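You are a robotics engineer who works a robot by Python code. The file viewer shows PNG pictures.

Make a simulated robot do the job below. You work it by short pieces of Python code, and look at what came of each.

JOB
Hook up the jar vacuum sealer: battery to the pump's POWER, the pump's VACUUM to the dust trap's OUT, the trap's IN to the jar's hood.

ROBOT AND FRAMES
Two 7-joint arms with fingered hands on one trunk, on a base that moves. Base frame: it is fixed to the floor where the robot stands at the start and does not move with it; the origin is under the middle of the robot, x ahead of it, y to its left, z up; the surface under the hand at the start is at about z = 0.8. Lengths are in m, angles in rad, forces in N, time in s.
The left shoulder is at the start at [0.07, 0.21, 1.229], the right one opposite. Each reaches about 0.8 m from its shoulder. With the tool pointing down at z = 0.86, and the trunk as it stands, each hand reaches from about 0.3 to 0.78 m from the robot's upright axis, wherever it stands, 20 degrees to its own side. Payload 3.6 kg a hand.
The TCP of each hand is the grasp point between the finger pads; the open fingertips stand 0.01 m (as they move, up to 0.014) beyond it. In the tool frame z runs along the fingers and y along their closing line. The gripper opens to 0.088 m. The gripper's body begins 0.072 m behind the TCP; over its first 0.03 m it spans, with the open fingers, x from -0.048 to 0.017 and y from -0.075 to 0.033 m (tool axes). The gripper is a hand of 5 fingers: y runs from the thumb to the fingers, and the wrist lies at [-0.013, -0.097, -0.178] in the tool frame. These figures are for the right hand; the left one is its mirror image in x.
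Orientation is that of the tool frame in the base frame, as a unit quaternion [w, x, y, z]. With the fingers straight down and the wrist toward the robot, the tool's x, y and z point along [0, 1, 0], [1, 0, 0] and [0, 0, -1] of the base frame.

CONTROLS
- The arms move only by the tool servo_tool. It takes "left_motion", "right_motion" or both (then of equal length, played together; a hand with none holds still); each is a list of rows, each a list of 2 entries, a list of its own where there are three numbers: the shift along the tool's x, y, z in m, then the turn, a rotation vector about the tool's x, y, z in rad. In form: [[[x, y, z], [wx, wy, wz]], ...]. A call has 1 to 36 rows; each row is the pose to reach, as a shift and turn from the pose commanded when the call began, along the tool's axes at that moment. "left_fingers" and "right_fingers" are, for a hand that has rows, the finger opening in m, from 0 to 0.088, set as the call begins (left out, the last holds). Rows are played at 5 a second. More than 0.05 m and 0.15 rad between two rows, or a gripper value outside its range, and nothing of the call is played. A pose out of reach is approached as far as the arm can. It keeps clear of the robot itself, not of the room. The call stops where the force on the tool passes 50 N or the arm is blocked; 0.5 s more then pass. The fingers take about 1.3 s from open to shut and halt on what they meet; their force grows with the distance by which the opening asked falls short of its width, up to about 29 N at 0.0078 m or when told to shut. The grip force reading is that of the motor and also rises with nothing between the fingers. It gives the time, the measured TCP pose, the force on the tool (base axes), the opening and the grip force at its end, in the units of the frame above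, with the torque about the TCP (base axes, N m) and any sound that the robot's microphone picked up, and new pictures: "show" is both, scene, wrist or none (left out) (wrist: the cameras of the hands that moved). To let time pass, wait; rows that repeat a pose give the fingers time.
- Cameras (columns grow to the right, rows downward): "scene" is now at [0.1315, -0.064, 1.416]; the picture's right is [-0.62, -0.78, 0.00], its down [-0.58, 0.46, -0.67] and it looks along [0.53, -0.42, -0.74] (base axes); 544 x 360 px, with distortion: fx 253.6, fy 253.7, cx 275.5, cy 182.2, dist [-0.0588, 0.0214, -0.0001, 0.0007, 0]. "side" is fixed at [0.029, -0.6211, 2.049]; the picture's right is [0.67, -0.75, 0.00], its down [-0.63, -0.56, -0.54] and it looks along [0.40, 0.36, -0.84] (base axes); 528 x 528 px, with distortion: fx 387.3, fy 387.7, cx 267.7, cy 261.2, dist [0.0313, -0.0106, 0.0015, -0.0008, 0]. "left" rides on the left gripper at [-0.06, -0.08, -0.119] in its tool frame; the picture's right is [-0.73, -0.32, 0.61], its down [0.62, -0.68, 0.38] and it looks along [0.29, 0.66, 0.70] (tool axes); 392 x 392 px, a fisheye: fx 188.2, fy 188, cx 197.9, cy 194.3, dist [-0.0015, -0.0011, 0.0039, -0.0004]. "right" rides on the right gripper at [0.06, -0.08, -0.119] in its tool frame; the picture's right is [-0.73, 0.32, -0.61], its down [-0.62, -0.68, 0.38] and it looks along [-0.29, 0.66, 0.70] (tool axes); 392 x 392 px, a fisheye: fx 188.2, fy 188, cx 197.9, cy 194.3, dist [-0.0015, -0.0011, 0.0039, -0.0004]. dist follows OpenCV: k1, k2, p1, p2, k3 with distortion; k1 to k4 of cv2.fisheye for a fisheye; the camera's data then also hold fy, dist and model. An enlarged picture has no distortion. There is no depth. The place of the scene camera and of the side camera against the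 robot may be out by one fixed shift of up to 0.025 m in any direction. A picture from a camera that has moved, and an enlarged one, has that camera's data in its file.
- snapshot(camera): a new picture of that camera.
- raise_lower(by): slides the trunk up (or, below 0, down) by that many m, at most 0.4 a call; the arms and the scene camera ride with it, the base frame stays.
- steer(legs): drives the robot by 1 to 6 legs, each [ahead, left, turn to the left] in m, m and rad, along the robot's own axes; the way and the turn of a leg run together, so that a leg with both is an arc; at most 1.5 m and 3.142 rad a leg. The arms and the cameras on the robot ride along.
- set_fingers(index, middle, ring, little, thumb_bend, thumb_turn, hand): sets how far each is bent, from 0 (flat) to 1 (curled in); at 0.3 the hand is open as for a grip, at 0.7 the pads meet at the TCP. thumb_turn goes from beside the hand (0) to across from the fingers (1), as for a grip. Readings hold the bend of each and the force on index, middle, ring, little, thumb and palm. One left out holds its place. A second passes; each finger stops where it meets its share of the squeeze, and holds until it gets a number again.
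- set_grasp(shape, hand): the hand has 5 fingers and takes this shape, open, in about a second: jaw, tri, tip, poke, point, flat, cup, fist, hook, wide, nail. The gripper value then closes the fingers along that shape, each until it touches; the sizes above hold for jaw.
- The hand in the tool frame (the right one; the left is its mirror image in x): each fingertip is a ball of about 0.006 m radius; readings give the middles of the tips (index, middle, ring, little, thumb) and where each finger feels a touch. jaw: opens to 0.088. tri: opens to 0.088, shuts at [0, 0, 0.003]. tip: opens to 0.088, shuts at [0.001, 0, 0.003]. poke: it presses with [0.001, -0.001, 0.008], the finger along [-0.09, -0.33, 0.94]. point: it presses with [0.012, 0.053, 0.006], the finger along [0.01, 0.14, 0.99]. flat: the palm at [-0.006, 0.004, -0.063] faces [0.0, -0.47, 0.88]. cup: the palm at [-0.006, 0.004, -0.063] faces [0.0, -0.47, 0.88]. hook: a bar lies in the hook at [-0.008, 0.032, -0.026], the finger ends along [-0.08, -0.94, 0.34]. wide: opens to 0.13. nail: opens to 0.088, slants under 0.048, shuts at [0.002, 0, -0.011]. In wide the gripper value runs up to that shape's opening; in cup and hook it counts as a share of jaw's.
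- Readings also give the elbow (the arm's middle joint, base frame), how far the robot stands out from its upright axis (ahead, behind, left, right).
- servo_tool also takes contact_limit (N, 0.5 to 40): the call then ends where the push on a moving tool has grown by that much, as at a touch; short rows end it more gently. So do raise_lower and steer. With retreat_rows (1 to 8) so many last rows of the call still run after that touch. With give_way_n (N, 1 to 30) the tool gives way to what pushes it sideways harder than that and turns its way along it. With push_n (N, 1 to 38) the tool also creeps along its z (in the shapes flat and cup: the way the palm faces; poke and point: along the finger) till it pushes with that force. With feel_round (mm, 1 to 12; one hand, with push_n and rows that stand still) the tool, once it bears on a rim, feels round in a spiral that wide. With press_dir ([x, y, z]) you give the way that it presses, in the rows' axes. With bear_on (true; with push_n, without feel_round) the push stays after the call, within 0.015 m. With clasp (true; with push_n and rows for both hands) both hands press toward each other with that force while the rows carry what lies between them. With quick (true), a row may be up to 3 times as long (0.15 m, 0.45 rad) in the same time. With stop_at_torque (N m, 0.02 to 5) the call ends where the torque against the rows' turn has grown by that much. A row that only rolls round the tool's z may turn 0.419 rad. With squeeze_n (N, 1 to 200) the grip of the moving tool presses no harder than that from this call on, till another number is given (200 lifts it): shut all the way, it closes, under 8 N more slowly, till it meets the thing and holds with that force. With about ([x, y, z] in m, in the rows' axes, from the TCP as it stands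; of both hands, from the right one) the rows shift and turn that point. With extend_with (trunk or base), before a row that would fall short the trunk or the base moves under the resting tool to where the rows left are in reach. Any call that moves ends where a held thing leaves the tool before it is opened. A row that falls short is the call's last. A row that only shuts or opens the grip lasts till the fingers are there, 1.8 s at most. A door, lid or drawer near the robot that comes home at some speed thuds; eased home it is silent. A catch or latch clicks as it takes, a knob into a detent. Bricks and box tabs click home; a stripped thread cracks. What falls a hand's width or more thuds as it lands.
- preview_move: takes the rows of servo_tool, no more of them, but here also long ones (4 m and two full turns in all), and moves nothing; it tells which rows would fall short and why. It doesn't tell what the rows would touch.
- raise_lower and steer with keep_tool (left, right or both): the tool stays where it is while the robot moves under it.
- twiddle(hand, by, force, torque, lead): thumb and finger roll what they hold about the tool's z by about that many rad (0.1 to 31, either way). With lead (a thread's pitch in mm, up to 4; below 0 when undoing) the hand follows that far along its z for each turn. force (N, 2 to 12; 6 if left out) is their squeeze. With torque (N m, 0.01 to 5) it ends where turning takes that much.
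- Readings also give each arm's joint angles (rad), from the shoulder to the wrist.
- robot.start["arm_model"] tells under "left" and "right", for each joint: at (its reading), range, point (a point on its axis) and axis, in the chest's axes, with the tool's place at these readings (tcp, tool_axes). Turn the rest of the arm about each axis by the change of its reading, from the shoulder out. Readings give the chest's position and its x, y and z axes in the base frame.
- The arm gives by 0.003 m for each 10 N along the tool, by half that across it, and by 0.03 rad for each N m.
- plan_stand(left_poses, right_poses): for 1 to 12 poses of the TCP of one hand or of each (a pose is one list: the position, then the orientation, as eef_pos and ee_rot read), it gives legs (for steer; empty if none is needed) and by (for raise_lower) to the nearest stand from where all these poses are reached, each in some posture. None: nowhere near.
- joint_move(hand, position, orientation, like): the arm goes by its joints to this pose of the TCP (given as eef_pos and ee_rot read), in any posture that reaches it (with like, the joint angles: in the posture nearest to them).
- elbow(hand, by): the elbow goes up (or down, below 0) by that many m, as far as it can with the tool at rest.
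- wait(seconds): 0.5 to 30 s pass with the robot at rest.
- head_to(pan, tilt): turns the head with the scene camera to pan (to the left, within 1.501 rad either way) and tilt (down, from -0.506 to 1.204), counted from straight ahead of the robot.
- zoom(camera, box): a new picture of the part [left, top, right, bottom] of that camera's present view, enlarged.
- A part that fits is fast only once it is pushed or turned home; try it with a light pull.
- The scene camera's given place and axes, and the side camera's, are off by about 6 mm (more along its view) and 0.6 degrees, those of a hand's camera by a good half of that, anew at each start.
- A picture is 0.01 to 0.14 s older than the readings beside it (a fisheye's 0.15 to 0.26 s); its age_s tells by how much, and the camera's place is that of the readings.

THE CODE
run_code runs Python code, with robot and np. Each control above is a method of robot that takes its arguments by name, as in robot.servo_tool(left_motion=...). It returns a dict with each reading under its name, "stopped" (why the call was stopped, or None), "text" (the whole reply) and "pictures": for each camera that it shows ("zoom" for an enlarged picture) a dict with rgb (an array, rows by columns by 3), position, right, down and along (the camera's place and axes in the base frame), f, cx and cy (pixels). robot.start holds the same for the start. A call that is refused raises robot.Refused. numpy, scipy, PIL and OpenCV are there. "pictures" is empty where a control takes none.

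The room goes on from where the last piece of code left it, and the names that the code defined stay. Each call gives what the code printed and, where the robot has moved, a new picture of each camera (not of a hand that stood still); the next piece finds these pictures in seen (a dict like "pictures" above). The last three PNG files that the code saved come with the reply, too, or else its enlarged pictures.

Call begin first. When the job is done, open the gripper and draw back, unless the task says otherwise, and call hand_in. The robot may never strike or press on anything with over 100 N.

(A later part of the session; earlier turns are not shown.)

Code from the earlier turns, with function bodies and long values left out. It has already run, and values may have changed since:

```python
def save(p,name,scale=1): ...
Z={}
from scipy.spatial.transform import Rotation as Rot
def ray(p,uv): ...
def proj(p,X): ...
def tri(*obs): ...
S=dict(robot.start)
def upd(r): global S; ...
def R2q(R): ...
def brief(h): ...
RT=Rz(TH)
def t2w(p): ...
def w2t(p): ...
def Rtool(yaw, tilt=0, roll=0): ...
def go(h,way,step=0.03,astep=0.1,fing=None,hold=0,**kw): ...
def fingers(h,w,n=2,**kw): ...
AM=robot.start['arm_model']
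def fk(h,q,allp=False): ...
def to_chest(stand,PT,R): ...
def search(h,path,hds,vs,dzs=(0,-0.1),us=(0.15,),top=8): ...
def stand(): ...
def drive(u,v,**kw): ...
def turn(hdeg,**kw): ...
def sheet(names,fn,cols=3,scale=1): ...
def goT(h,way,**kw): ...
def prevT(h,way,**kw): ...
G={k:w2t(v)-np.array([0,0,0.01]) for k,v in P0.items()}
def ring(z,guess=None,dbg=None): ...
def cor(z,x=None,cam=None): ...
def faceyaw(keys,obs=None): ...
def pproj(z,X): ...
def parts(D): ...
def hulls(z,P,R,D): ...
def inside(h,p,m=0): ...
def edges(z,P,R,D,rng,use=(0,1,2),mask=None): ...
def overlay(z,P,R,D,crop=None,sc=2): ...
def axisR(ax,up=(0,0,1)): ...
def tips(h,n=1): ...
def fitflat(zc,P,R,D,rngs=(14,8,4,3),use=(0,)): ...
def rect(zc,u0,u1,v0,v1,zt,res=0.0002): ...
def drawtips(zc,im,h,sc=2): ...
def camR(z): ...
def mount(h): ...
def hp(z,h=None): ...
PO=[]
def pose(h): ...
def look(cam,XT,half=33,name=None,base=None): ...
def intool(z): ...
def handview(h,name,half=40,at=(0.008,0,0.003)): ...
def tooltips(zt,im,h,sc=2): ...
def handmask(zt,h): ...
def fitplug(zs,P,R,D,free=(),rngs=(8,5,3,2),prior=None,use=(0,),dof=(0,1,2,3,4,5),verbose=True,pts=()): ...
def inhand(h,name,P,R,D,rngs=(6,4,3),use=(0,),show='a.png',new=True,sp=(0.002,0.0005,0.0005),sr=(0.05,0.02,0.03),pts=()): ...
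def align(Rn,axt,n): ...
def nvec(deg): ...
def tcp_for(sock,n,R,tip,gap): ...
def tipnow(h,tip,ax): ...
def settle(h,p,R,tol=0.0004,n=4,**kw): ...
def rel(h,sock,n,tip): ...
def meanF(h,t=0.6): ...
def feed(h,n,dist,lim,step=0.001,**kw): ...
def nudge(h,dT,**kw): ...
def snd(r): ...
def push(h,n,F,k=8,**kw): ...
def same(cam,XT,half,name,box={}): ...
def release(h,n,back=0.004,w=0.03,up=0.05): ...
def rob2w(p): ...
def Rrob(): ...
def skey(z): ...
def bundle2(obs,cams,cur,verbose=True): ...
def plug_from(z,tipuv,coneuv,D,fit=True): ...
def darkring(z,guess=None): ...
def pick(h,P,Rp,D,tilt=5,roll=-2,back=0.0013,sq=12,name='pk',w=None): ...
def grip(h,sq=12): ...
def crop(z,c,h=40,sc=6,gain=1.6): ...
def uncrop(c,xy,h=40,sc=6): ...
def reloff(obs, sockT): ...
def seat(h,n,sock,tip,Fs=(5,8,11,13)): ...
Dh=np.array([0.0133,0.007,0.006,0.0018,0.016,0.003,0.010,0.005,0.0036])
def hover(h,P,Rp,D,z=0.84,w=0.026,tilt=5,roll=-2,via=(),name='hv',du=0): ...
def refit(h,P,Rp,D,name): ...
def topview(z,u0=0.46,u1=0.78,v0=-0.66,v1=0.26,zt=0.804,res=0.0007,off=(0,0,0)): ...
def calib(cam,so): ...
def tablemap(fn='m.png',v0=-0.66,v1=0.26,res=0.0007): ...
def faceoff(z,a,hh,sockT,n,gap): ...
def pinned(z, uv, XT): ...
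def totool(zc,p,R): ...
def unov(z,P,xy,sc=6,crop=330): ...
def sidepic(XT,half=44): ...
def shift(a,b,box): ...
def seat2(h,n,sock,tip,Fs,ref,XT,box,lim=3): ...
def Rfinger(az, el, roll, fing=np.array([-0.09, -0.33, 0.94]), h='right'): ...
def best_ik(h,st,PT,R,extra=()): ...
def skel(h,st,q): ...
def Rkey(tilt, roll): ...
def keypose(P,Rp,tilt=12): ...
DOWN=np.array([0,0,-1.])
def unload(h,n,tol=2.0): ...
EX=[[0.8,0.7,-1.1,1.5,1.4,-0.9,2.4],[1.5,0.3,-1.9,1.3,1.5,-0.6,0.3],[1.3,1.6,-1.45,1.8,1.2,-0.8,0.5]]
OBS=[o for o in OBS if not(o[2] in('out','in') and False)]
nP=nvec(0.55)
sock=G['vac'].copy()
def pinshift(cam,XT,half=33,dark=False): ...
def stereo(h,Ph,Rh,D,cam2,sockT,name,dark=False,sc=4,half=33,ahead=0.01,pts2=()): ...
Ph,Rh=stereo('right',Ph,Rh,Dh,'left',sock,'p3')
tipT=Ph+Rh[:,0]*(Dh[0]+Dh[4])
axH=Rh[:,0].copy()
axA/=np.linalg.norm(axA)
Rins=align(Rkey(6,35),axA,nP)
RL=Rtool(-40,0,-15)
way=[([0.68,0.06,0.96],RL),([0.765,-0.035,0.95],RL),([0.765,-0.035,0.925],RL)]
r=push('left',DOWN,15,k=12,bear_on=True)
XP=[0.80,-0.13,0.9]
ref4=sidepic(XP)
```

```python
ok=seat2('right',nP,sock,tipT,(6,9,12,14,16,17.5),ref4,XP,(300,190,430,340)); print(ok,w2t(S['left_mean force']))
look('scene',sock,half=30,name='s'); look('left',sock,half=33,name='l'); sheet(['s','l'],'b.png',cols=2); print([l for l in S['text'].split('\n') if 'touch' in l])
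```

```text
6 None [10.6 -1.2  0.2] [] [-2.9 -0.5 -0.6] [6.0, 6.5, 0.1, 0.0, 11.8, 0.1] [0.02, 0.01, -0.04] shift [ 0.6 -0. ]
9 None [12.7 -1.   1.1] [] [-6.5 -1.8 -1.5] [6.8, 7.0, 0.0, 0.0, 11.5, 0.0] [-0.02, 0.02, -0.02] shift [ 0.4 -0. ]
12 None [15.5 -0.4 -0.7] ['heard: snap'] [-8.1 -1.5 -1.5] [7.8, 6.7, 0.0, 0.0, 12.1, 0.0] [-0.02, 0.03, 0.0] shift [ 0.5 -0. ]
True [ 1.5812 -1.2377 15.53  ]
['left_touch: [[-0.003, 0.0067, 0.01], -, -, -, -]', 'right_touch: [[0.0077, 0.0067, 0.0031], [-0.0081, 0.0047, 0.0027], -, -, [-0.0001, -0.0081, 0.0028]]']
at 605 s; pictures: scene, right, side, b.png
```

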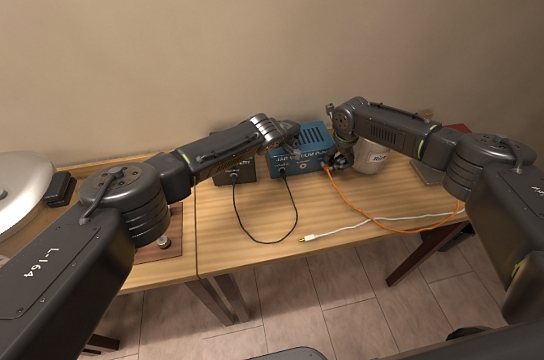

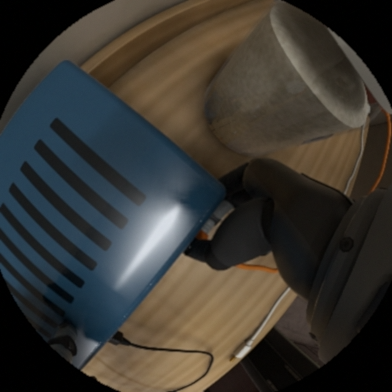

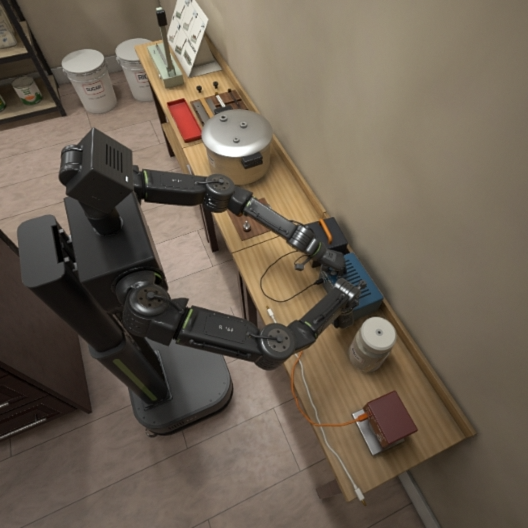

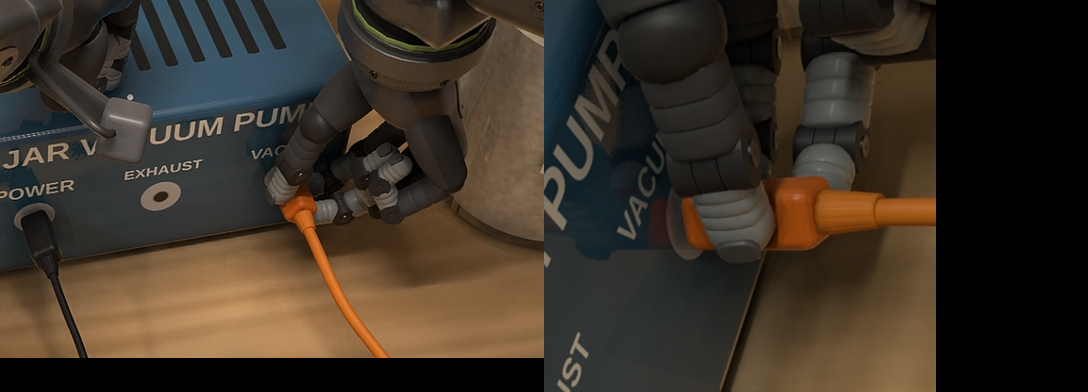

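```python
unload('right',nP); fingers('right',0.03,n=6); print(meanF('right'))
p,R=pose('right'); p1=p-R[:,2]*0.02-nP*0.004
go('right',[(p1,R),(p1+t2w([-0.035,0,0.045]),R)],step=0.007,contact_limit=4); brief('right')
p,R=pose('left'); go('left',[(p+[0,0,0.05],R)],step=0.005); brief('left')
upd(robot.wait(seconds=0.5)); look('left',sock-[0.015,0,0],half=33,name='l'); look('left',G['power']-[0.015,0,0],half=33,name='l1'); sheet(['l','l1'],'a.png',scale=1.4)
way=[([0.60,-0.15,1.0],Rtool(-45,5,20)),([0.55,-0.25,1.10],Rtool(0,0,0))]; prevT('right',way); goT('right',way,step=0.02); print(S['right_joint angles'])
way=[([0.66,0.02,1.05],RL),([0.52,0.25,1.10],Rtool(0,0,0))]; prevT('left',way); goT('left',way,step=0.025); print(S['left_joint angles'])
upd(robot.set_grasp(shape='tri',hand='left'))
tablemap()
```

```text
unloaded [-0.1 -0.6 -0.4]
[0.  0.2 0.3]
right T [ 0.6854 -0.1444  0.9083] F [0.6, -0.9, -0.7] M [-0.04, 0.01, 0.02] w 0.029 g 0.0 stop None
left T [ 0.7641 -0.0348  0.9544] F [0.4, -0.2, 0.0] M [0.02, 0.0, -0.01] w 0.0003 g 0.1 stop None
every row is in reach
right fingertips at the last pose, as now bent (base frame): [[0.414, -0.461, 1.097], [0.408, -0.474, 1.097], [0.377, -0.475, 1.148], [0.372, -0.483, 1.153], [0.372, -0.449, 1.098]]
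right T [ 0.5489 -0.2494  1.1006] F [-0.4, 0.1, 0.6] M [-0.01, 0.0, 0.02] w 0.029 g 0.0 stop None
[2.079, 1.656, -1.868, 2.217, 1.307, -1.222, 0.606]
every row is in reach
left fingertips at the last pose, as now bent (base frame): [[0.576, 0.004, 1.097], [0.577, 0.015, 1.138], [0.581, 0.028, 1.146], [0.584, 0.037, 1.151], [0.572, 0.003, 1.133]]
left T [0.5205 0.2488 1.1008] F [0.4, 0.5, -0.3] M [0.02, 0.01, -0.01] w 0.0003 g 0.0 stop None
[2.129, 0.838, -1.929, 2.482, 1.19, -1.361, 1.691]
at 628 s; pictures: scene, right, left, side, a.png, m.png
```

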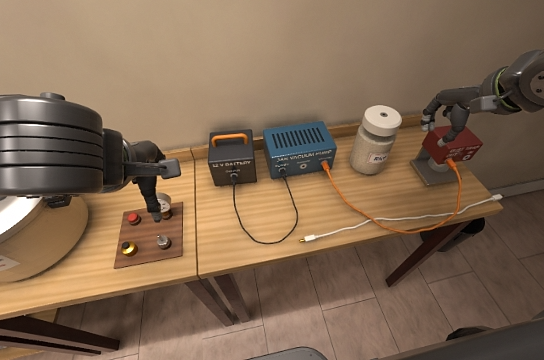

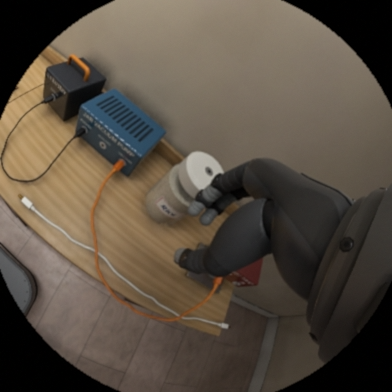

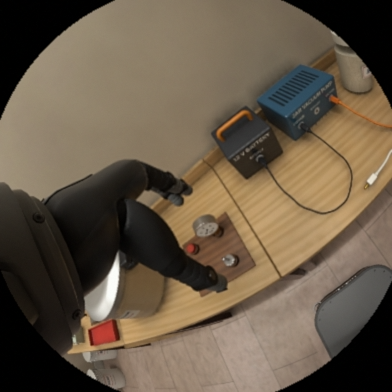

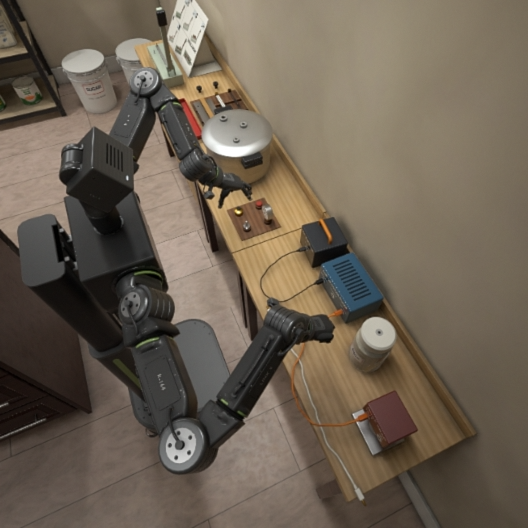

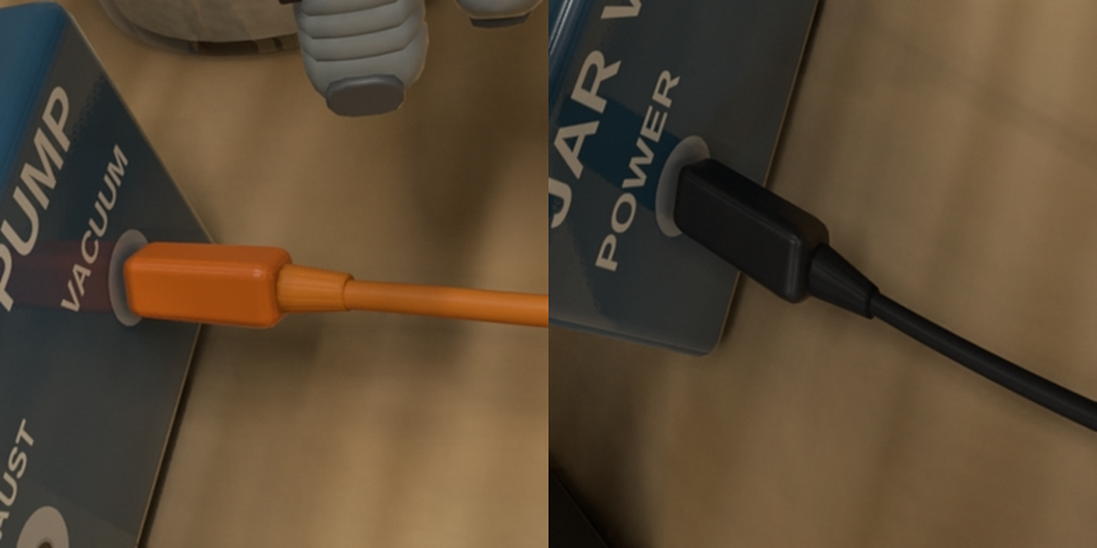

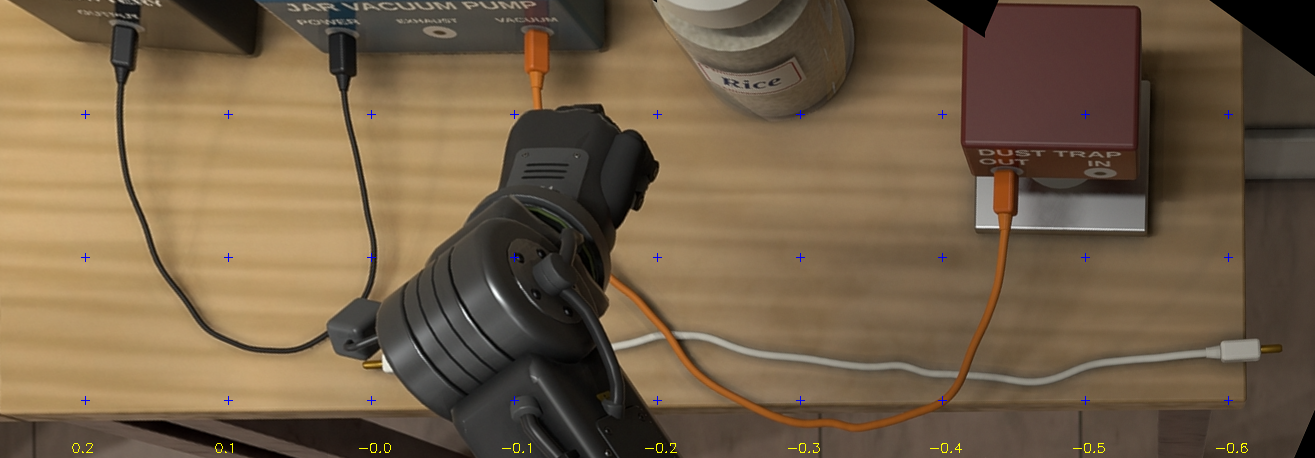

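```python
pc=[([0.535,-0.606,0.811],Rtool(0,-4,-2)),([0.56,-0.57,0.88],Rtool(45,-4,0)),([0.58,-0.513,0.905],Rtool(88,-3,3)),([0.615,-0.513,0.905],Rtool(88,-3,3))]
search('left',pc,(-15,-25,-35),(-0.95,-1.02,-1.1),dzs=(0.0,0.06),us=(0.04,0.10),top=10)
# hood poses: tool x down, tool z horizontal with heading az (0: toward wall, 90: to the left)
def Rhood(az,tilt=6):
    z=np.array([np.cos(np.radians(az)),np.sin(np.radians(az)),0]); x=np.array([0,0,-1.]); return RT@np.c_[x,np.cross(z,x),z]@Rot.from_euler('y',np.radians(tilt)).as_matrix()
EX2=EX+[[1.2,0.8,-1.2,1.3,-0.5,0.3,0.0],[1.2,0.8,-1.2,1.3,1.0,0.3,-1.0],[1.2,1.2,-1.5,1.5,-1.0,0.5,1.0],[1.0,1.0,-1.2,1.4,2.0,-0.5,-2.0]]
for st in [(0.12,0.12,0,0),(0.12,0.0,0,0),(0.12,-0.15,0,0),(0.12,0.12,-20,0)]:
    print(st,[(az,round(best_ik('right',st,[0.75,-0.281,1.012],Rhood(az),EX2)[0],2)) for az in(-90,-60,-30,0,30)])
```

```text
0.25 (0.04, -1.1, -15, 0.06) (array([ 0.06,  1.41, -1.02,  1.2 ,  0.55,  0.14,  1.2 ]), array([ 0.54,  1.16, -0.69,  0.86,  0.74, -1.16,  1.61]))
0.24 (0.04, -1.1, -15, 0.0) (array([ 0.62,  1.6 , -1.57,  1.41,  0.64,  0.1 ,  1.19]), array([ 0.97,  1.36, -1.3 ,  1.03,  0.99, -1.18,  1.7 ]))
0.24 (0.1, -0.95, -25, 0.06) (array([ 0.89,  1.59, -2.22,  1.83, -0.74, -0.61,  2.68]), array([ 0.69,  1.64, -1.44,  1.71,  0.92, -1.17,  2.42]))
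0.22 (0.1, -1.02, -15, 0.06) (array([ 0.69,  1.53, -1.85,  1.65, -0.86, -0.35,  2.69]), array([ 0.76,  1.46, -1.34,  1.48,  0.89, -1.19,  2.15]))
0.21 (0.1, -0.95, -35, 0.06) (array([-0.94,  0.31,  0.73,  1.81,  0.9 , -0.55, -0.05]), array([ 0.87,  0.18,  1.8 ,  1.74, -0.94, -1.02,  0.2 ]))
0.2 (0.04, -0.95, -35, 0.06) (array([-0.95,  0.61,  0.58,  1.69,  0.8 , -0.44,  0.3 ]), array([ 0.87,  0.25,  1.7 ,  1.51, -1.07, -1.02,  0.42]))
0.2 (0.1, -1.02, -25, 0.06) (array([-0.96,  0.67,  0.56,  1.64,  1.11, -0.4 , -0.06]), array([ 0.85,  0.19,  1.65,  1.54, -0.97, -1.03,  0.28]))
0.19 (0.04, -0.95, -25, 0.06) (array([ 0.65,  1.54, -1.84,  1.69, -0.61, -0.46,  2.59]), array([ 0.72,  1.49, -1.33,  1.47,  0.96, -1.22,  2.25]))
0.19 (0.1, -1.1, -15, 0.0) (array([ 1.46,  1.8 , -2.38,  1.57,  0.41,  0.05,  1.25]), array([ 0.95,  1.57, -1.44,  1.35,  1.02, -1.13,  1.86]))
0.17 (0.04, -1.02, -15, 0.06) (array([ 0.08,  1.42, -1.02,  1.49, -0.33, -0.16,  2.07]), array([ 0.77,  1.26, -1.17,  1.2 ,  0.86, -1.24,  1.96]))
(0.12, 0.12, 0, 0) [(-90, 0.17), (-60, 0.71), (-30, 0.84), (0, 0.79), (30, -1)]
(0.12, 0.0, 0, 0) [(-90, 0.12), (-60, 0.45), (-30, 0.67), (0, 0.91), (30, 0.32)]
(0.12, -0.15, 0, 0) [(-90, -1), (-60, 0.24), (-30, 0.6), (0, 0.75), (30, 0.76)]
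(0.12, 0.12, -20, 0) [(-90, 0.29), (-60, 0.58), (-30, 1.08), (0, 0.68), (30, -1)]
at 628 s; pictures: none, as the robot has not moved
```

```python
def hoodobs(cam,tag):
    z=look(cam,G['hood'],half=33,name=tag); r=darkring(z,proj(cor(z),t2w(G['hood'])))
    if r: z['ring']=r; OBS.append((cam,z,'hood',r['uv'])); print(tag,r['uv'],proj(cor(z),t2w(G['hood'])))
    return z['rgb'].astype(np.uint8)
for n in('L0hood','L1hood'): OBS.append(('left',Z[n],'hood',darkring(Z[n])['uv']))
ims=[]
for i,v in enumerate([([0.68,-0.36,1.06],Rtool(0,10,0)),([0.64,-0.33,1.08],Rtool(-40,15,15)),([0.72,-0.37,1.10],Rtool(15,5,-5))]):
    r=prevT('right',[v])
    if 'every row' not in r['text']: continue
    goT('right',[v],step=0.02); upd(robot.wait(seconds=0.6)); ims.append(hoodobs('right','H%d'%i))
C_,X=bundle2([o for o in OBS if o[2] not in('in','out')]+PO,['right','left'],S['robot x, y, heading']); G['hood']=X['hood']
sheet(ims,'a.png')
```

```text
every row is in reach
right fingertips at the last pose, as now bent (base frame): [[0.486, -0.617, 1.058], [0.48, -0.629, 1.056], [0.446, -0.638, 1.104], [0.441, -0.647, 1.107], [0.444, -0.605, 1.058]]
right T [ 0.68   -0.3621  1.0605] F [-0.6, -0.2, 0.8] M [-0.01, -0.02, -0.01] w 0.029 g 0.1 stop None
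H0 [214.7254 218.3428] [213.6844 217.2161]
every row is in reach
right fingertips at the last pose, as now bent (base frame): [[0.457, -0.583, 1.074], [0.444, -0.589, 1.07], [0.414, -0.589, 1.121], [0.404, -0.594, 1.124], [0.43, -0.55, 1.084]]
right T [ 0.6386 -0.3293  1.0802] F [-0.4, -0.5, -0.3] M [0.0, -0.01, -0.04] w 0.029 g 0.1 stop None
H1 [219.0621 219.4404] [216.3842 220.1398]
every row is in reach
right fingertips at the last pose, as now bent (base frame): [[0.518, -0.636, 1.099], [0.516, -0.65, 1.098], [0.482, -0.662, 1.145], [0.479, -0.672, 1.149], [0.475, -0.635, 1.096]]
right T [ 0.7202 -0.3714  1.1   ] F [-0.4, 0.2, -0.3] M [-0.01, -0.01, 0.0] w 0.029 g 0.1 stop None
H2 [217.5639 207.9218] [212.7957 205.124 ]
right [-0.0008 -0.002   0.0026  0.0046  0.0013 -0.0029] sd [0.0009 0.0008 0.001  0.0025 0.0027 0.0022]
left [ 0.0049 -0.0018 -0.0002  0.0029  0.0003 -0.0019] sd [0.0012 0.0011 0.0011 0.0027 0.003  0.0023]
bat [0.7446 0.1429 0.8517] sd [0.0013 0.001  0.0011]
exh [ 0.7422 -0.0651  0.8466] sd [0.001  0.0008 0.0011]
hood [ 0.7501 -0.2821  0.9953] sd [0.001  0.0007 0.0016]
pb [0.6807 0.2058 0.8066] sd [0.0012 0.001  0.0005]
power [0.7415 0.0007 0.8467] sd [0.0011 0.0008 0.0011]
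vac [ 0.7429 -0.1309  0.8465] sd [0.001  0.0008 0.0011]
stands [ 0.0001 -0.0007  0.0004  0.0001  0.0001 -0.0005  0.0004  0.0003  0.0003] view rms 0.0004 res max 1.6 rms 0.33
at 636 s; pictures: scene, right, side, a.png
```

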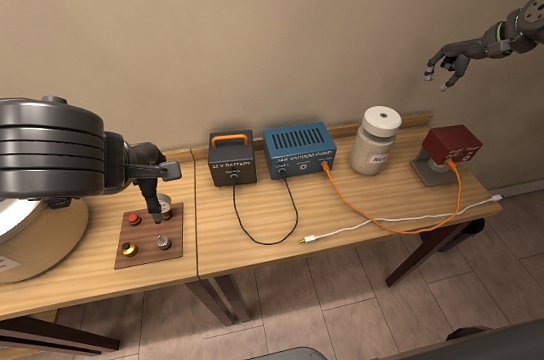

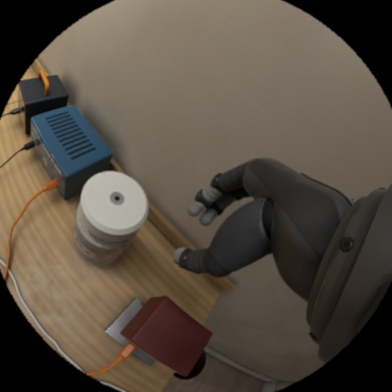

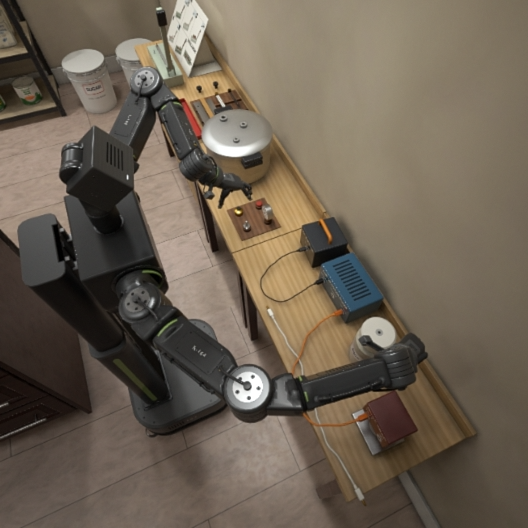

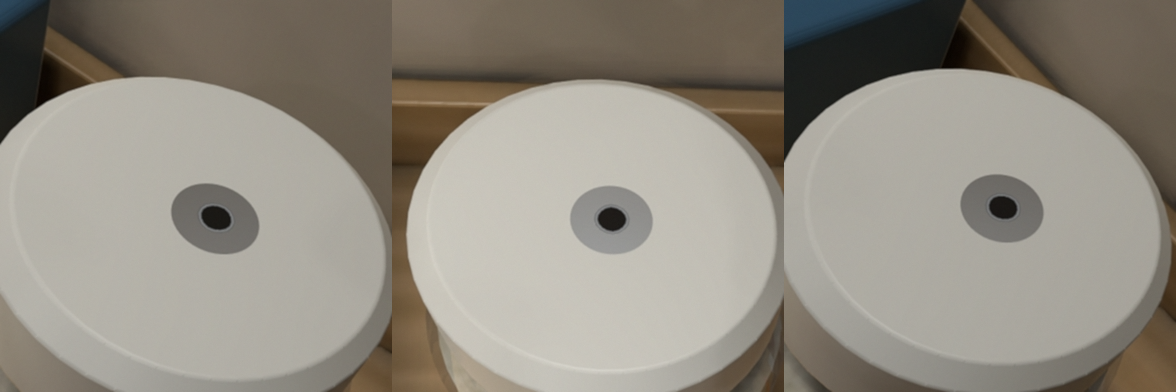

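```python
way=[([0.60,-0.36,1.12],Rtool(0,0,0)),([0.48,-0.33,1.12],Rtool(0,0,0))]; prevT('right',way); goT('right',way,step=0.025)
drive(0.07,-1.05); turn(-18); upd(robot.raise_lower(by=0.05)); upd(robot.head_to(pan=0.9,tilt=0.75)); print(stand()); brief('left'); brief('right')
m,q=best_ik('left',stand(),[0.50,-0.58,1.08],Rtool(0,-4,-2),[[0.6,1.6,-1.5,1.6,0.4,-0.1,1.5]]); print(m,q)
r=upd(robot.joint_move(hand='left',position=t2w([0.50,-0.58,1.10]).tolist(),orientation=R2q(Rtool(0,-4,-2)),like=[0.6,2.0,-1.4,1.9,0.3,0.1,1.7])); brief('left'); print(S['left_joint angles'],w2t(S['left_elbow']))
prevT('left',[([0.535,-0.606,0.811],Rtool(0,-4,-2))]+pc[1:])
```

```text
every row is in reach
right fingertips at the last pose, as now bent (base frame): [[0.318, -0.504, 1.116], [0.312, -0.516, 1.116], [0.282, -0.517, 1.167], [0.277, -0.526, 1.172], [0.276, -0.492, 1.117]]
right T [ 0.4795 -0.3289  1.12  ] F [-0.7, 0.3, -0.1] M [-0.02, -0.01, -0.02] w 0.029 g 0.1 stop None
stand (np.float64(0.0747), np.float64(-1.0625), np.float64(0.42), 0.0) None
stand (np.float64(0.0736), np.float64(-1.0597), np.float64(-17.97), 0.002) None
(np.float64(0.0736), np.float64(-1.0597), np.float64(-17.86), 0.048)
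left T [ 0.4934 -1.0681  1.1503] F [-0.3, 0.2, -0.1] M [0.01, 0.01, 0.01] w 0.083 g 0.0 stop None
right T [ 0.2779 -1.6058  1.1698] F [0.4, 1.2, 0.1] M [-0.04, 0.02, 0.01] w 0.029 g 0.1 stop None
0.20121913831863925 [ 0.4275  2.3644 -1.3631  1.9721  0.3113  0.2367  1.7137]
left T [ 0.5008 -0.5807  1.1009] F [0.3, -0.1, -0.5] M [0.02, 0.03, 0.0] w 0.0831 g 0.1 stop None
[0.384, 2.402, -1.326, 1.967, 0.344, 0.276, 1.721] [ 0.2043 -0.6453  1.4787]
left hand would fall short: row 13, 14, 15, 16, 17, 18 (row 13: joint 1, 5 at its end (1 is at the shoulder); short by 0.011 m and 0.14 rad; another posture of the arm reaches the last pose; with extend_with the robot looks for a place from which the rows are in reach)
left fingertips at the last pose, as now bent (base frame): [[0.369, -0.684, 0.9], [0.356, -0.676, 0.899], [0.318, -0.716, 0.951], [0.309, -0.712, 0.955], [0.318, -0.768, 0.906]]
at 654 s; pictures: scene, right, left, side
```

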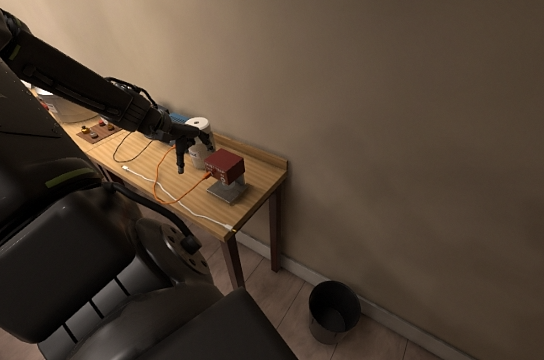

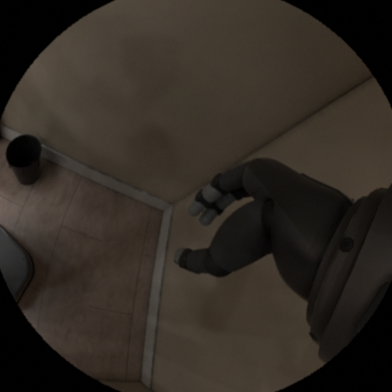

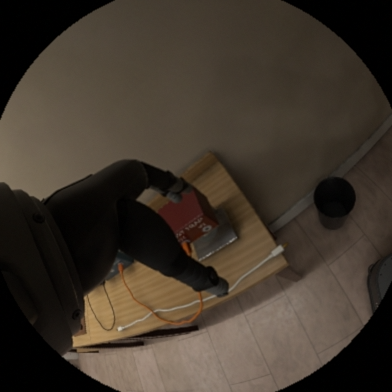

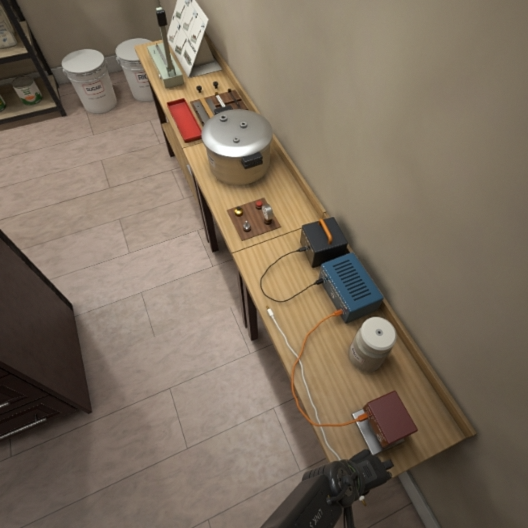

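```python
tablemap()
```

```text
at 654 s; pictures: m.png
```

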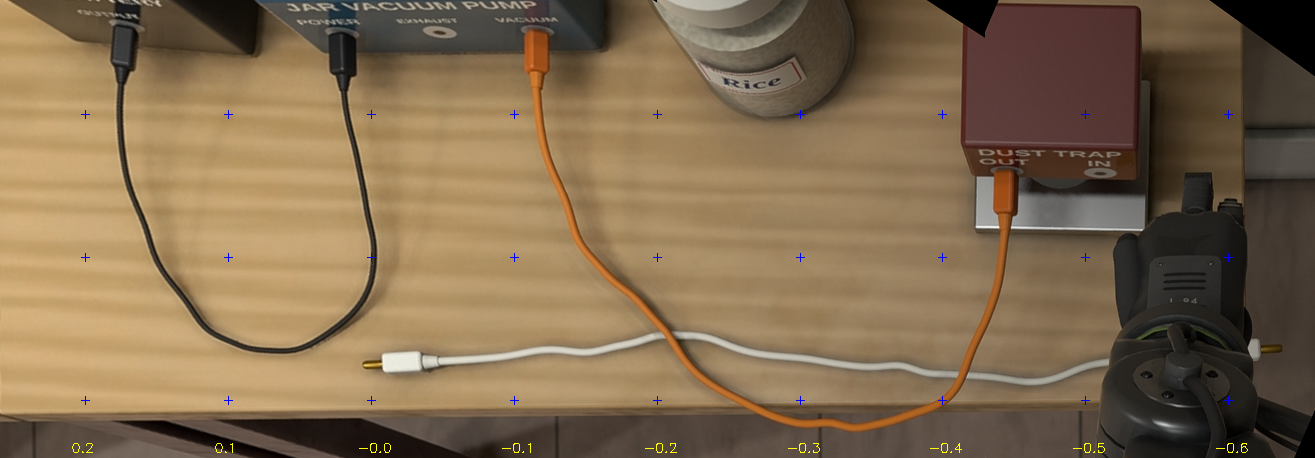

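```python
G['in']=np.array([0.6297,-0.513,0.9025])
print(stand()); brief('left'); print(S['left_joint angles'] if 'left_joint angles' in S else [k for k in S])
zl=look('left',[0.535,-0.606,0.8065],half=33,name='wr0'); zs_=look('scene',[0.535,-0.606,0.8065],half=25,name='wr0s')
sheet(['wr0','wr0s'],'a.png')
prevT('left',[([0.535,-0.606,0.84],Rtool(0,-5,-2)),([0.535,-0.606,0.811],Rtool(0,-5,-2))])
```

```text
(np.float64(0.0736), np.float64(-1.0597), np.float64(-17.86), 0.052)
left T [ 0.5008 -0.5807  1.1009] F [0.3, -0.1, -0.5] M [0.02, 0.03, 0.0] w 0.0831 g 0.1 stop None
[0.384, 2.402, -1.326, 1.967, 0.344, 0.276, 1.721]
every row is in reach
left fingertips at the last pose, as now bent (base frame): [[0.271, -0.802, 0.811], [0.278, -0.789, 0.808], [0.233, -0.749, 0.855], [0.236, -0.739, 0.859], [0.184, -0.754, 0.807]]
at 654 s; pictures: scene, side, a.png
```

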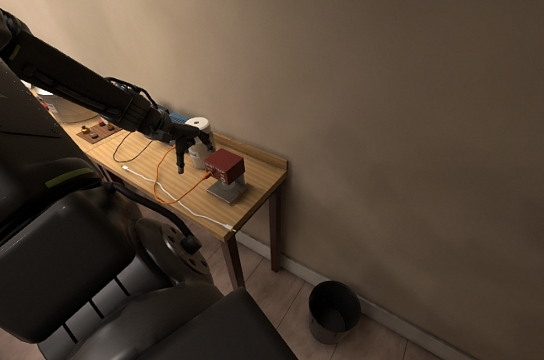

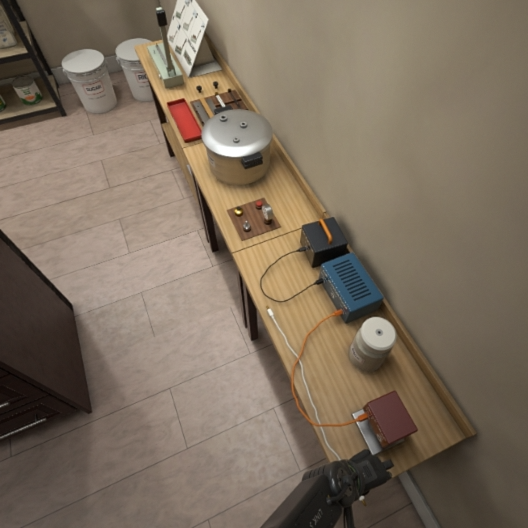

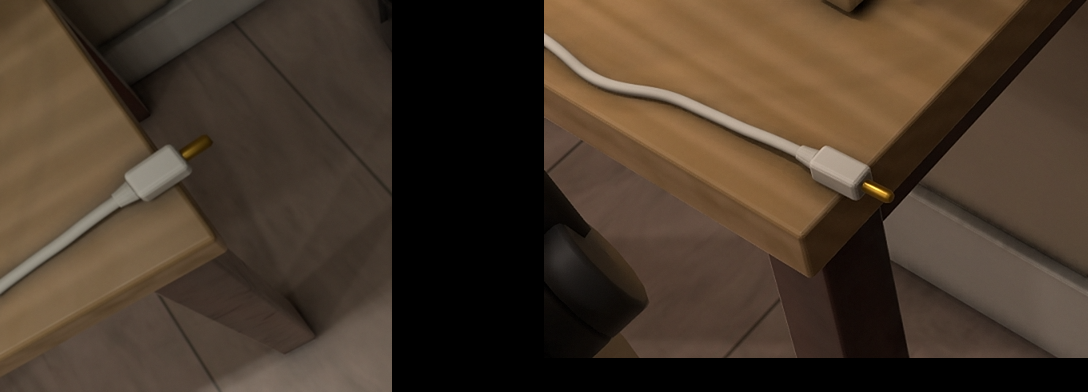

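```python
Pw,Rw=plug_from(Z['wr0'],(211,139),(120,197),Dh)
Pw_s,Rw_s=plug_from(Z['wr0s'],(893-544,198),(800-544,153),Dh)
print(tri((cor(Z['wr0']),(211,139)),(cor(Z['wr0s']),(893-544,198))))
Pw2,Rw2=hover('left',Pw,Rw,Dh,z=0.845,w=0.028,name='wr1')
print(S['left_joint angles'])
```

```text
len 0.0507 P [ 0.5362 -0.6075  0.8065] dir -88.0
len 0.0527 P [ 0.5429 -0.6131  0.8065] dir -85.2
(array([ 0.2223, -0.8081,  0.8014]), [0.0046, 0.0046])
left T [ 0.5356 -0.6064  0.8437] F [0.2, -0.9, 0.7] M [0.01, 0.01, 0.03] w 0.0288 g 0.0 stop None
n [45] med res 0.27
plug [ 0.5355 -0.6081  0.8065] -88.0
[0.11, 1.658, -1.274, 1.588, 1.915, 0.279, 0.033]
at 666 s; pictures: scene, left, side, h.png
```

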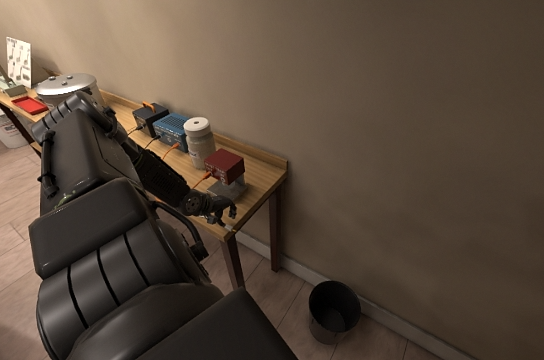

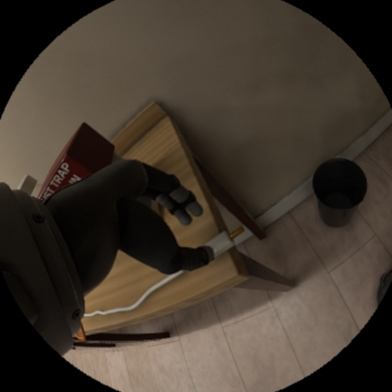

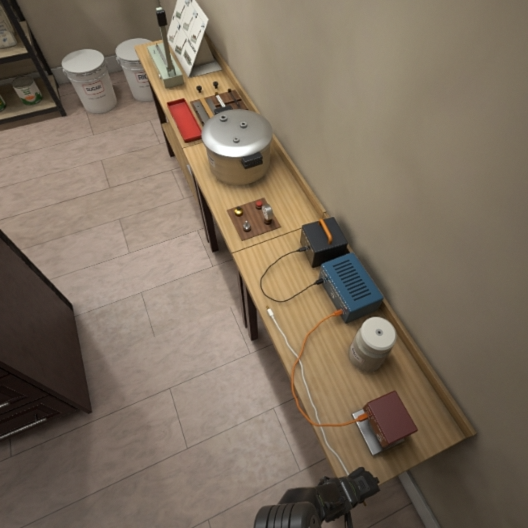

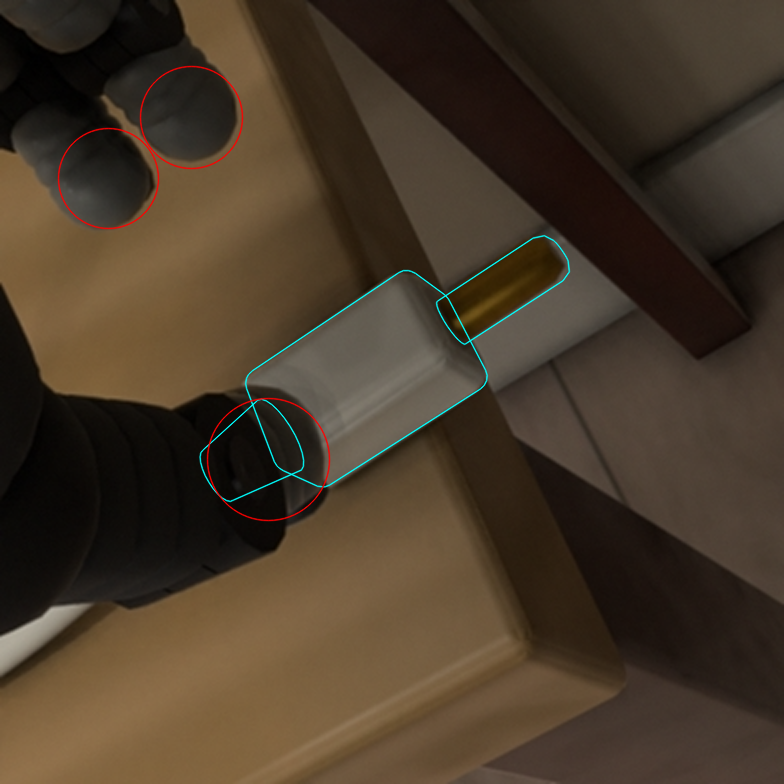

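```python
print(AM['left'] if 'left' in AM else AM.keys())
prevT('left',[([0.5355,-0.6068,0.811],Rtool(2,-5,-2)),([0.5355,-0.6068,0.87],Rtool(2,-5,-2)),([0.55,-0.57,0.89],Rtool(45,-4,0)),([0.575,-0.513,0.905],Rtool(88,-3,3)),([0.615,-0.513,0.905],Rtool(88,-3,3))])
```

```text
{'at': [1.83486, 0.2611, -1.63782, 1.57097, 1.19677, -1.41215, 1.3528], 'range': [[-1.15192, 2.96706], [-0.40143, 2.56563], [-2.56563, 2.56563], [0.03491, 2.51327], [-2.86234, 2.86234], [-1.41372, 1.41372], [-3.00197, 3.00197]], 'point': [[0.0673, 0.144, 0.0001], [0.0673, 0.2119, 0.0], [0.1531, 0.2357, 0.0234], [0.361, 0.2631, 0.078], [0.4129, 0.1808, 0.0858], [0.4656, -0.0101, 0.0867], [0.4988, -0.0101, 0.0428]], 'axis': [[0.0, -1.0, 0.0013], [-0.2631, 0.0013, 0.9648], [-0.9321, -0.2584, -0.2538], [0.2458, 0.0634, -0.9672], [-0.2659, 0.964, -0.0044], [-0.7778, -0.2172, -0.5897], [-0.6043, 0.0009, 0.7968]], 'slides': [False, False, False, False, False, False, False], 'tcp': [0.563, -0.0229, -0.0908], 'tool_axes': [[-0.0002, 1.0, -0.0012], [1.0, 0.0002, 0.0031], [0.0031, -0.0012, -1.0]]}
left hand would fall short: row 9, 10, 11, 12, 13, 14 (row 9: joint 1, 5 at its end (1 is at the shoulder); short by 0.004 m and 0.052 rad; another posture of the arm reaches the last pose; with extend_with the robot looks for a place from which the rows are in reach)
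left fingertips at the last pose, as now bent (base frame): [[0.356, -0.709, 0.902], [0.344, -0.702, 0.901], [0.318, -0.716, 0.951], [0.31, -0.712, 0.956], [0.331, -0.742, 0.904]]
at 666 s; pictures: scene, side
```

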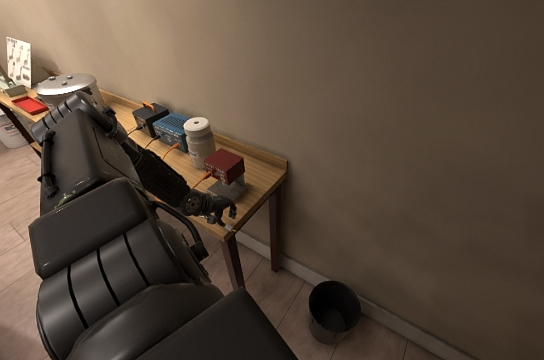

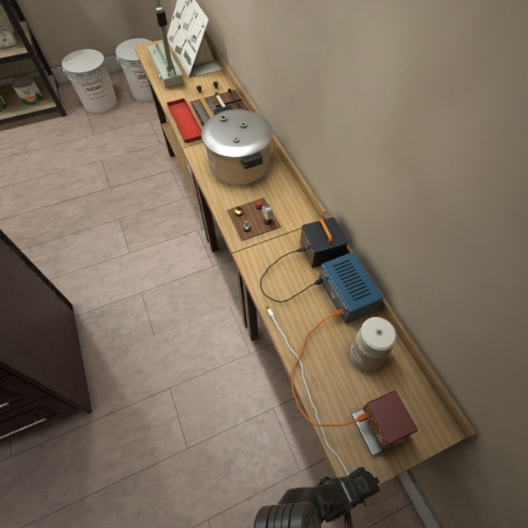

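```python
def selfmotion(h,st,PT,R,q0,step=0.12,n=40):
    rg=np.array(AM[h]['range']); P,Rc=to_chest(st,PT,R); out={}
    def polish(q):
        for k in range(12):
            p,Rt,pts,axs=fk(h,q,True); e=np.r_[P-p,0.2*Rot.from_matrix(Rc@Rt.T).as_rotvec()]
            J=np.vstack([np.cross(axs,p-pts).T,0.2*axs.T]); q=q+np.linalg.pinv(J)@e
            if np.linalg.norm(e)<1e-5: break
        return q,np.linalg.svd(J)[2][-1]
    q0,n0=polish(np.array(q0,float)); out[0]=q0
    for sg in(1,-1):
        q=q0.copy(); nv=n0*sg
        for i in range(1,n):
            q,n2=polish(q+nv*step); nv=n2*np.sign(n2@nv)
            if np.any(q<rg[:,0]) or np.any(q>rg[:,1]): break
            out[sg*i]=q
    return [out[k] for k in sorted(out)]
st=stand()
for nm_,PT_,R__,q0 in [('hover',[0.5355,-0.6068,0.845],Rtool(2,-5,-2),S['left_joint angles']),('ins',[0.60,-0.513,0.905],Rtool(88,-3,3),[0.7,1.4,-1.2,1.3,0.9,-1.2,2.0]),('mid',[0.55,-0.57,0.89],Rtool(45,-4,0),[0.7,1.4,-1.2,1.3,0.9,-0.6,1.0])]:
    print(nm_)
    for q in selfmotion('left',st,PT_,R__,q0)[::2]:
        print(np.round(q,2),np.round(skel('left',st,q)[1],3))
```

```text
hover
[ 1.6   1.76 -2.55  1.6   2.39  0.09 -0.65] [ 0.257 -0.576  1.255]
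[ 1.52  1.74 -2.5   1.6   2.25  0.11 -0.48] [ 0.262 -0.577  1.259]
[ 1.4   1.72 -2.41  1.6   2.14  0.14 -0.34] [ 0.269 -0.578  1.264]
[ 1.25  1.7  -2.29  1.6   2.06  0.16 -0.24] [ 0.276 -0.58   1.268]
[ 1.08  1.68 -2.14  1.6   2.02  0.19 -0.17] [ 0.282 -0.581  1.271]
[ 0.9   1.67 -1.99  1.6   1.99  0.21 -0.12] [ 0.287 -0.582  1.274]
[ 0.72  1.67 -1.83  1.6   1.98  0.23 -0.08] [ 0.291 -0.583  1.276]
[ 0.55  1.66 -1.67  1.6   1.96  0.24 -0.05] [ 0.295 -0.585  1.278]
[ 0.37  1.66 -1.51  1.6   1.95  0.26 -0.03] [ 0.299 -0.586  1.28 ]
[ 0.19  1.66 -1.36  1.6   1.95  0.27 -0.  ] [ 0.303 -0.587  1.282]
[ 0.02  1.67 -1.2   1.6   1.94  0.29  0.02] [ 0.307 -0.589  1.284]
[-0.16  1.68 -1.04  1.6   1.94  0.31  0.05] [ 0.312 -0.591  1.286]
[-0.34  1.69 -0.89  1.6   1.93  0.34  0.08] [ 0.318 -0.593  1.289]
[-0.52  1.72 -0.74  1.6   1.93  0.37  0.11] [ 0.326 -0.597  1.292]
[-0.71  1.75 -0.61  1.6   1.93  0.42  0.16] [ 0.338 -0.602  1.295]
[-0.89  1.82 -0.51  1.6   1.95  0.49  0.22] [ 0.355 -0.612  1.299]
[-1.05  1.91 -0.45  1.6   1.98  0.59  0.3 ] [ 0.379 -0.627  1.302]
ins
[ 1.83  1.48 -2.55  1.35  1.06 -1.    2.09] [ 0.341 -0.604  1.268]
[ 1.68  1.5  -2.37  1.35  1.04 -1.02  2.08] [ 0.338 -0.602  1.264]
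[ 1.52  1.51 -2.2   1.35  1.03 -1.03  2.07] [ 0.336 -0.601  1.261]
[ 1.35  1.51 -2.02  1.35  1.02 -1.04  2.06] [ 0.334 -0.601  1.259]
[ 1.19  1.52 -1.84  1.35  1.01 -1.05  2.05] [ 0.333 -0.6    1.257]
[ 1.03  1.52 -1.67  1.35  1.   -1.06  2.05] [ 0.331 -0.6    1.255]
[ 0.86  1.52 -1.49  1.35  0.99 -1.07  2.04] [ 0.33  -0.599  1.253]
[ 0.7   1.52 -1.32  1.35  0.98 -1.07  2.04] [ 0.329 -0.599  1.251]
[ 0.54  1.51 -1.14  1.35  0.97 -1.08  2.03] [ 0.327 -0.599  1.249]
[ 0.37  1.51 -0.97  1.35  0.96 -1.09  2.02] [ 0.326 -0.598  1.247]
[ 0.21  1.5  -0.79  1.35  0.95 -1.1   2.01] [ 0.324 -0.598  1.244]
[ 0.06  1.49 -0.61  1.35  0.93 -1.12  2.  ] [ 0.321 -0.597  1.239]
[-0.09  1.46 -0.43  1.35  0.9  -1.14  1.98] [ 0.317 -0.597  1.233]
[-0.21  1.41 -0.24  1.35  0.86 -1.18  1.94] [ 0.311 -0.596  1.221]
[-0.28  1.33 -0.07  1.35  0.77 -1.25  1.88] [ 0.301 -0.598  1.201]
[-0.28  1.23  0.07  1.35  0.66 -1.32  1.79] [ 0.292 -0.604  1.174]
[-0.24  1.11  0.18  1.35  0.54 -1.39  1.69] [ 0.285 -0.614  1.146]
mid
[ 2.07  2.01 -2.55  1.77  0.51 -0.84  1.48] [ 0.204 -0.58   1.204]
[ 1.91  1.92 -2.5   1.77  0.51 -0.78  1.62] [ 0.22  -0.575  1.229]
[ 1.73  1.86 -2.41  1.77  0.49 -0.74  1.73] [ 0.234 -0.574  1.248]
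[ 1.56  1.81 -2.29  1.77  0.48 -0.71  1.82] [ 0.246 -0.574  1.262]
[ 1.37  1.78 -2.16  1.77  0.46 -0.68  1.89] [ 0.256 -0.575  1.272]
[ 1.19  1.76 -2.02  1.77  0.45 -0.66  1.96] [ 0.264 -0.577  1.28 ]
[ 1.01  1.75 -1.87  1.77  0.43 -0.65  2.01] [ 0.271 -0.578  1.287]
[ 0.83  1.74 -1.72  1.77  0.42 -0.63  2.06] [ 0.278 -0.58   1.293]
[ 0.66  1.74 -1.57  1.77  0.4  -0.62  2.11] [ 0.284 -0.582  1.298]
[ 0.48  1.74 -1.42  1.77  0.39 -0.61  2.16] [ 0.29  -0.584  1.303]
[ 0.3   1.75 -1.27  1.77  0.37 -0.6   2.21] [ 0.297 -0.587  1.308]
[ 0.12  1.76 -1.13  1.77  0.34 -0.59  2.27] [ 0.305 -0.59   1.313]
[-0.06  1.78 -0.99  1.77  0.32 -0.57  2.35] [ 0.314 -0.594  1.319]
[-0.23  1.81 -0.86  1.77  0.28 -0.56  2.44] [ 0.324 -0.599  1.325]
[-0.4   1.85 -0.75  1.77  0.23 -0.54  2.55] [ 0.337 -0.606  1.332]
[-0.55  1.9  -0.67  1.77  0.17 -0.53  2.69] [ 0.353 -0.616  1.339]
[-0.68  1.96 -0.61  1.77  0.09 -0.52  2.85] [ 0.37  -0.628  1.345]
at 666 s; pictures: none, as the robot has not moved
```

```python
Pt,Rt=pick('left',Pw2,Rw2,Dh,name='wrp')
print(S['left_joint angles'],S['left_fingertips'])
```

```text
left T [ 0.5356 -0.606   0.8254] F [-0.5, -0.4, -0.3] M [0.0, 0.01, 0.01] w 0.0288 g 0.1 stop None
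[ 0.0014 -0.0003  0.0008]
left T [ 0.5374 -0.608   0.8113] F [-0.1, -0.3, 0.8] M [-0.01, 0.01, -0.02] w 0.0271 g 0.2 stop stopped in row 17 (left hand): the force on the tool changed by as much as was asked; the commanded pose now lies on the row's line, as far along as the tool got
[[ 0.5573 -0.6145  0.8092]
 [ 0.5574 -0.6015  0.8086]
 [ 0.5174 -0.6091  0.8074]] [0.1, 0.0, 0.0, 0.0, 0.7, 0.1]
[0.  0.1 0.7]
n [72] med res 0.24
plug in tool [-0.     -0.0011  0.0048] [-0.996  -0.0023  0.0896]
[0.103, 1.552, -1.271, 1.484, 1.866, 0.283, 0.054] [[-0.007, 0.0196, 0.0034], [0.006, 0.0201, 0.0029], [0.0214, -0.0065, -0.0474], [0.0304, -0.0065, -0.0523], [0.0005, -0.0212, 0.0012]]
at 673 s; pictures: scene, left, side, a.png
```

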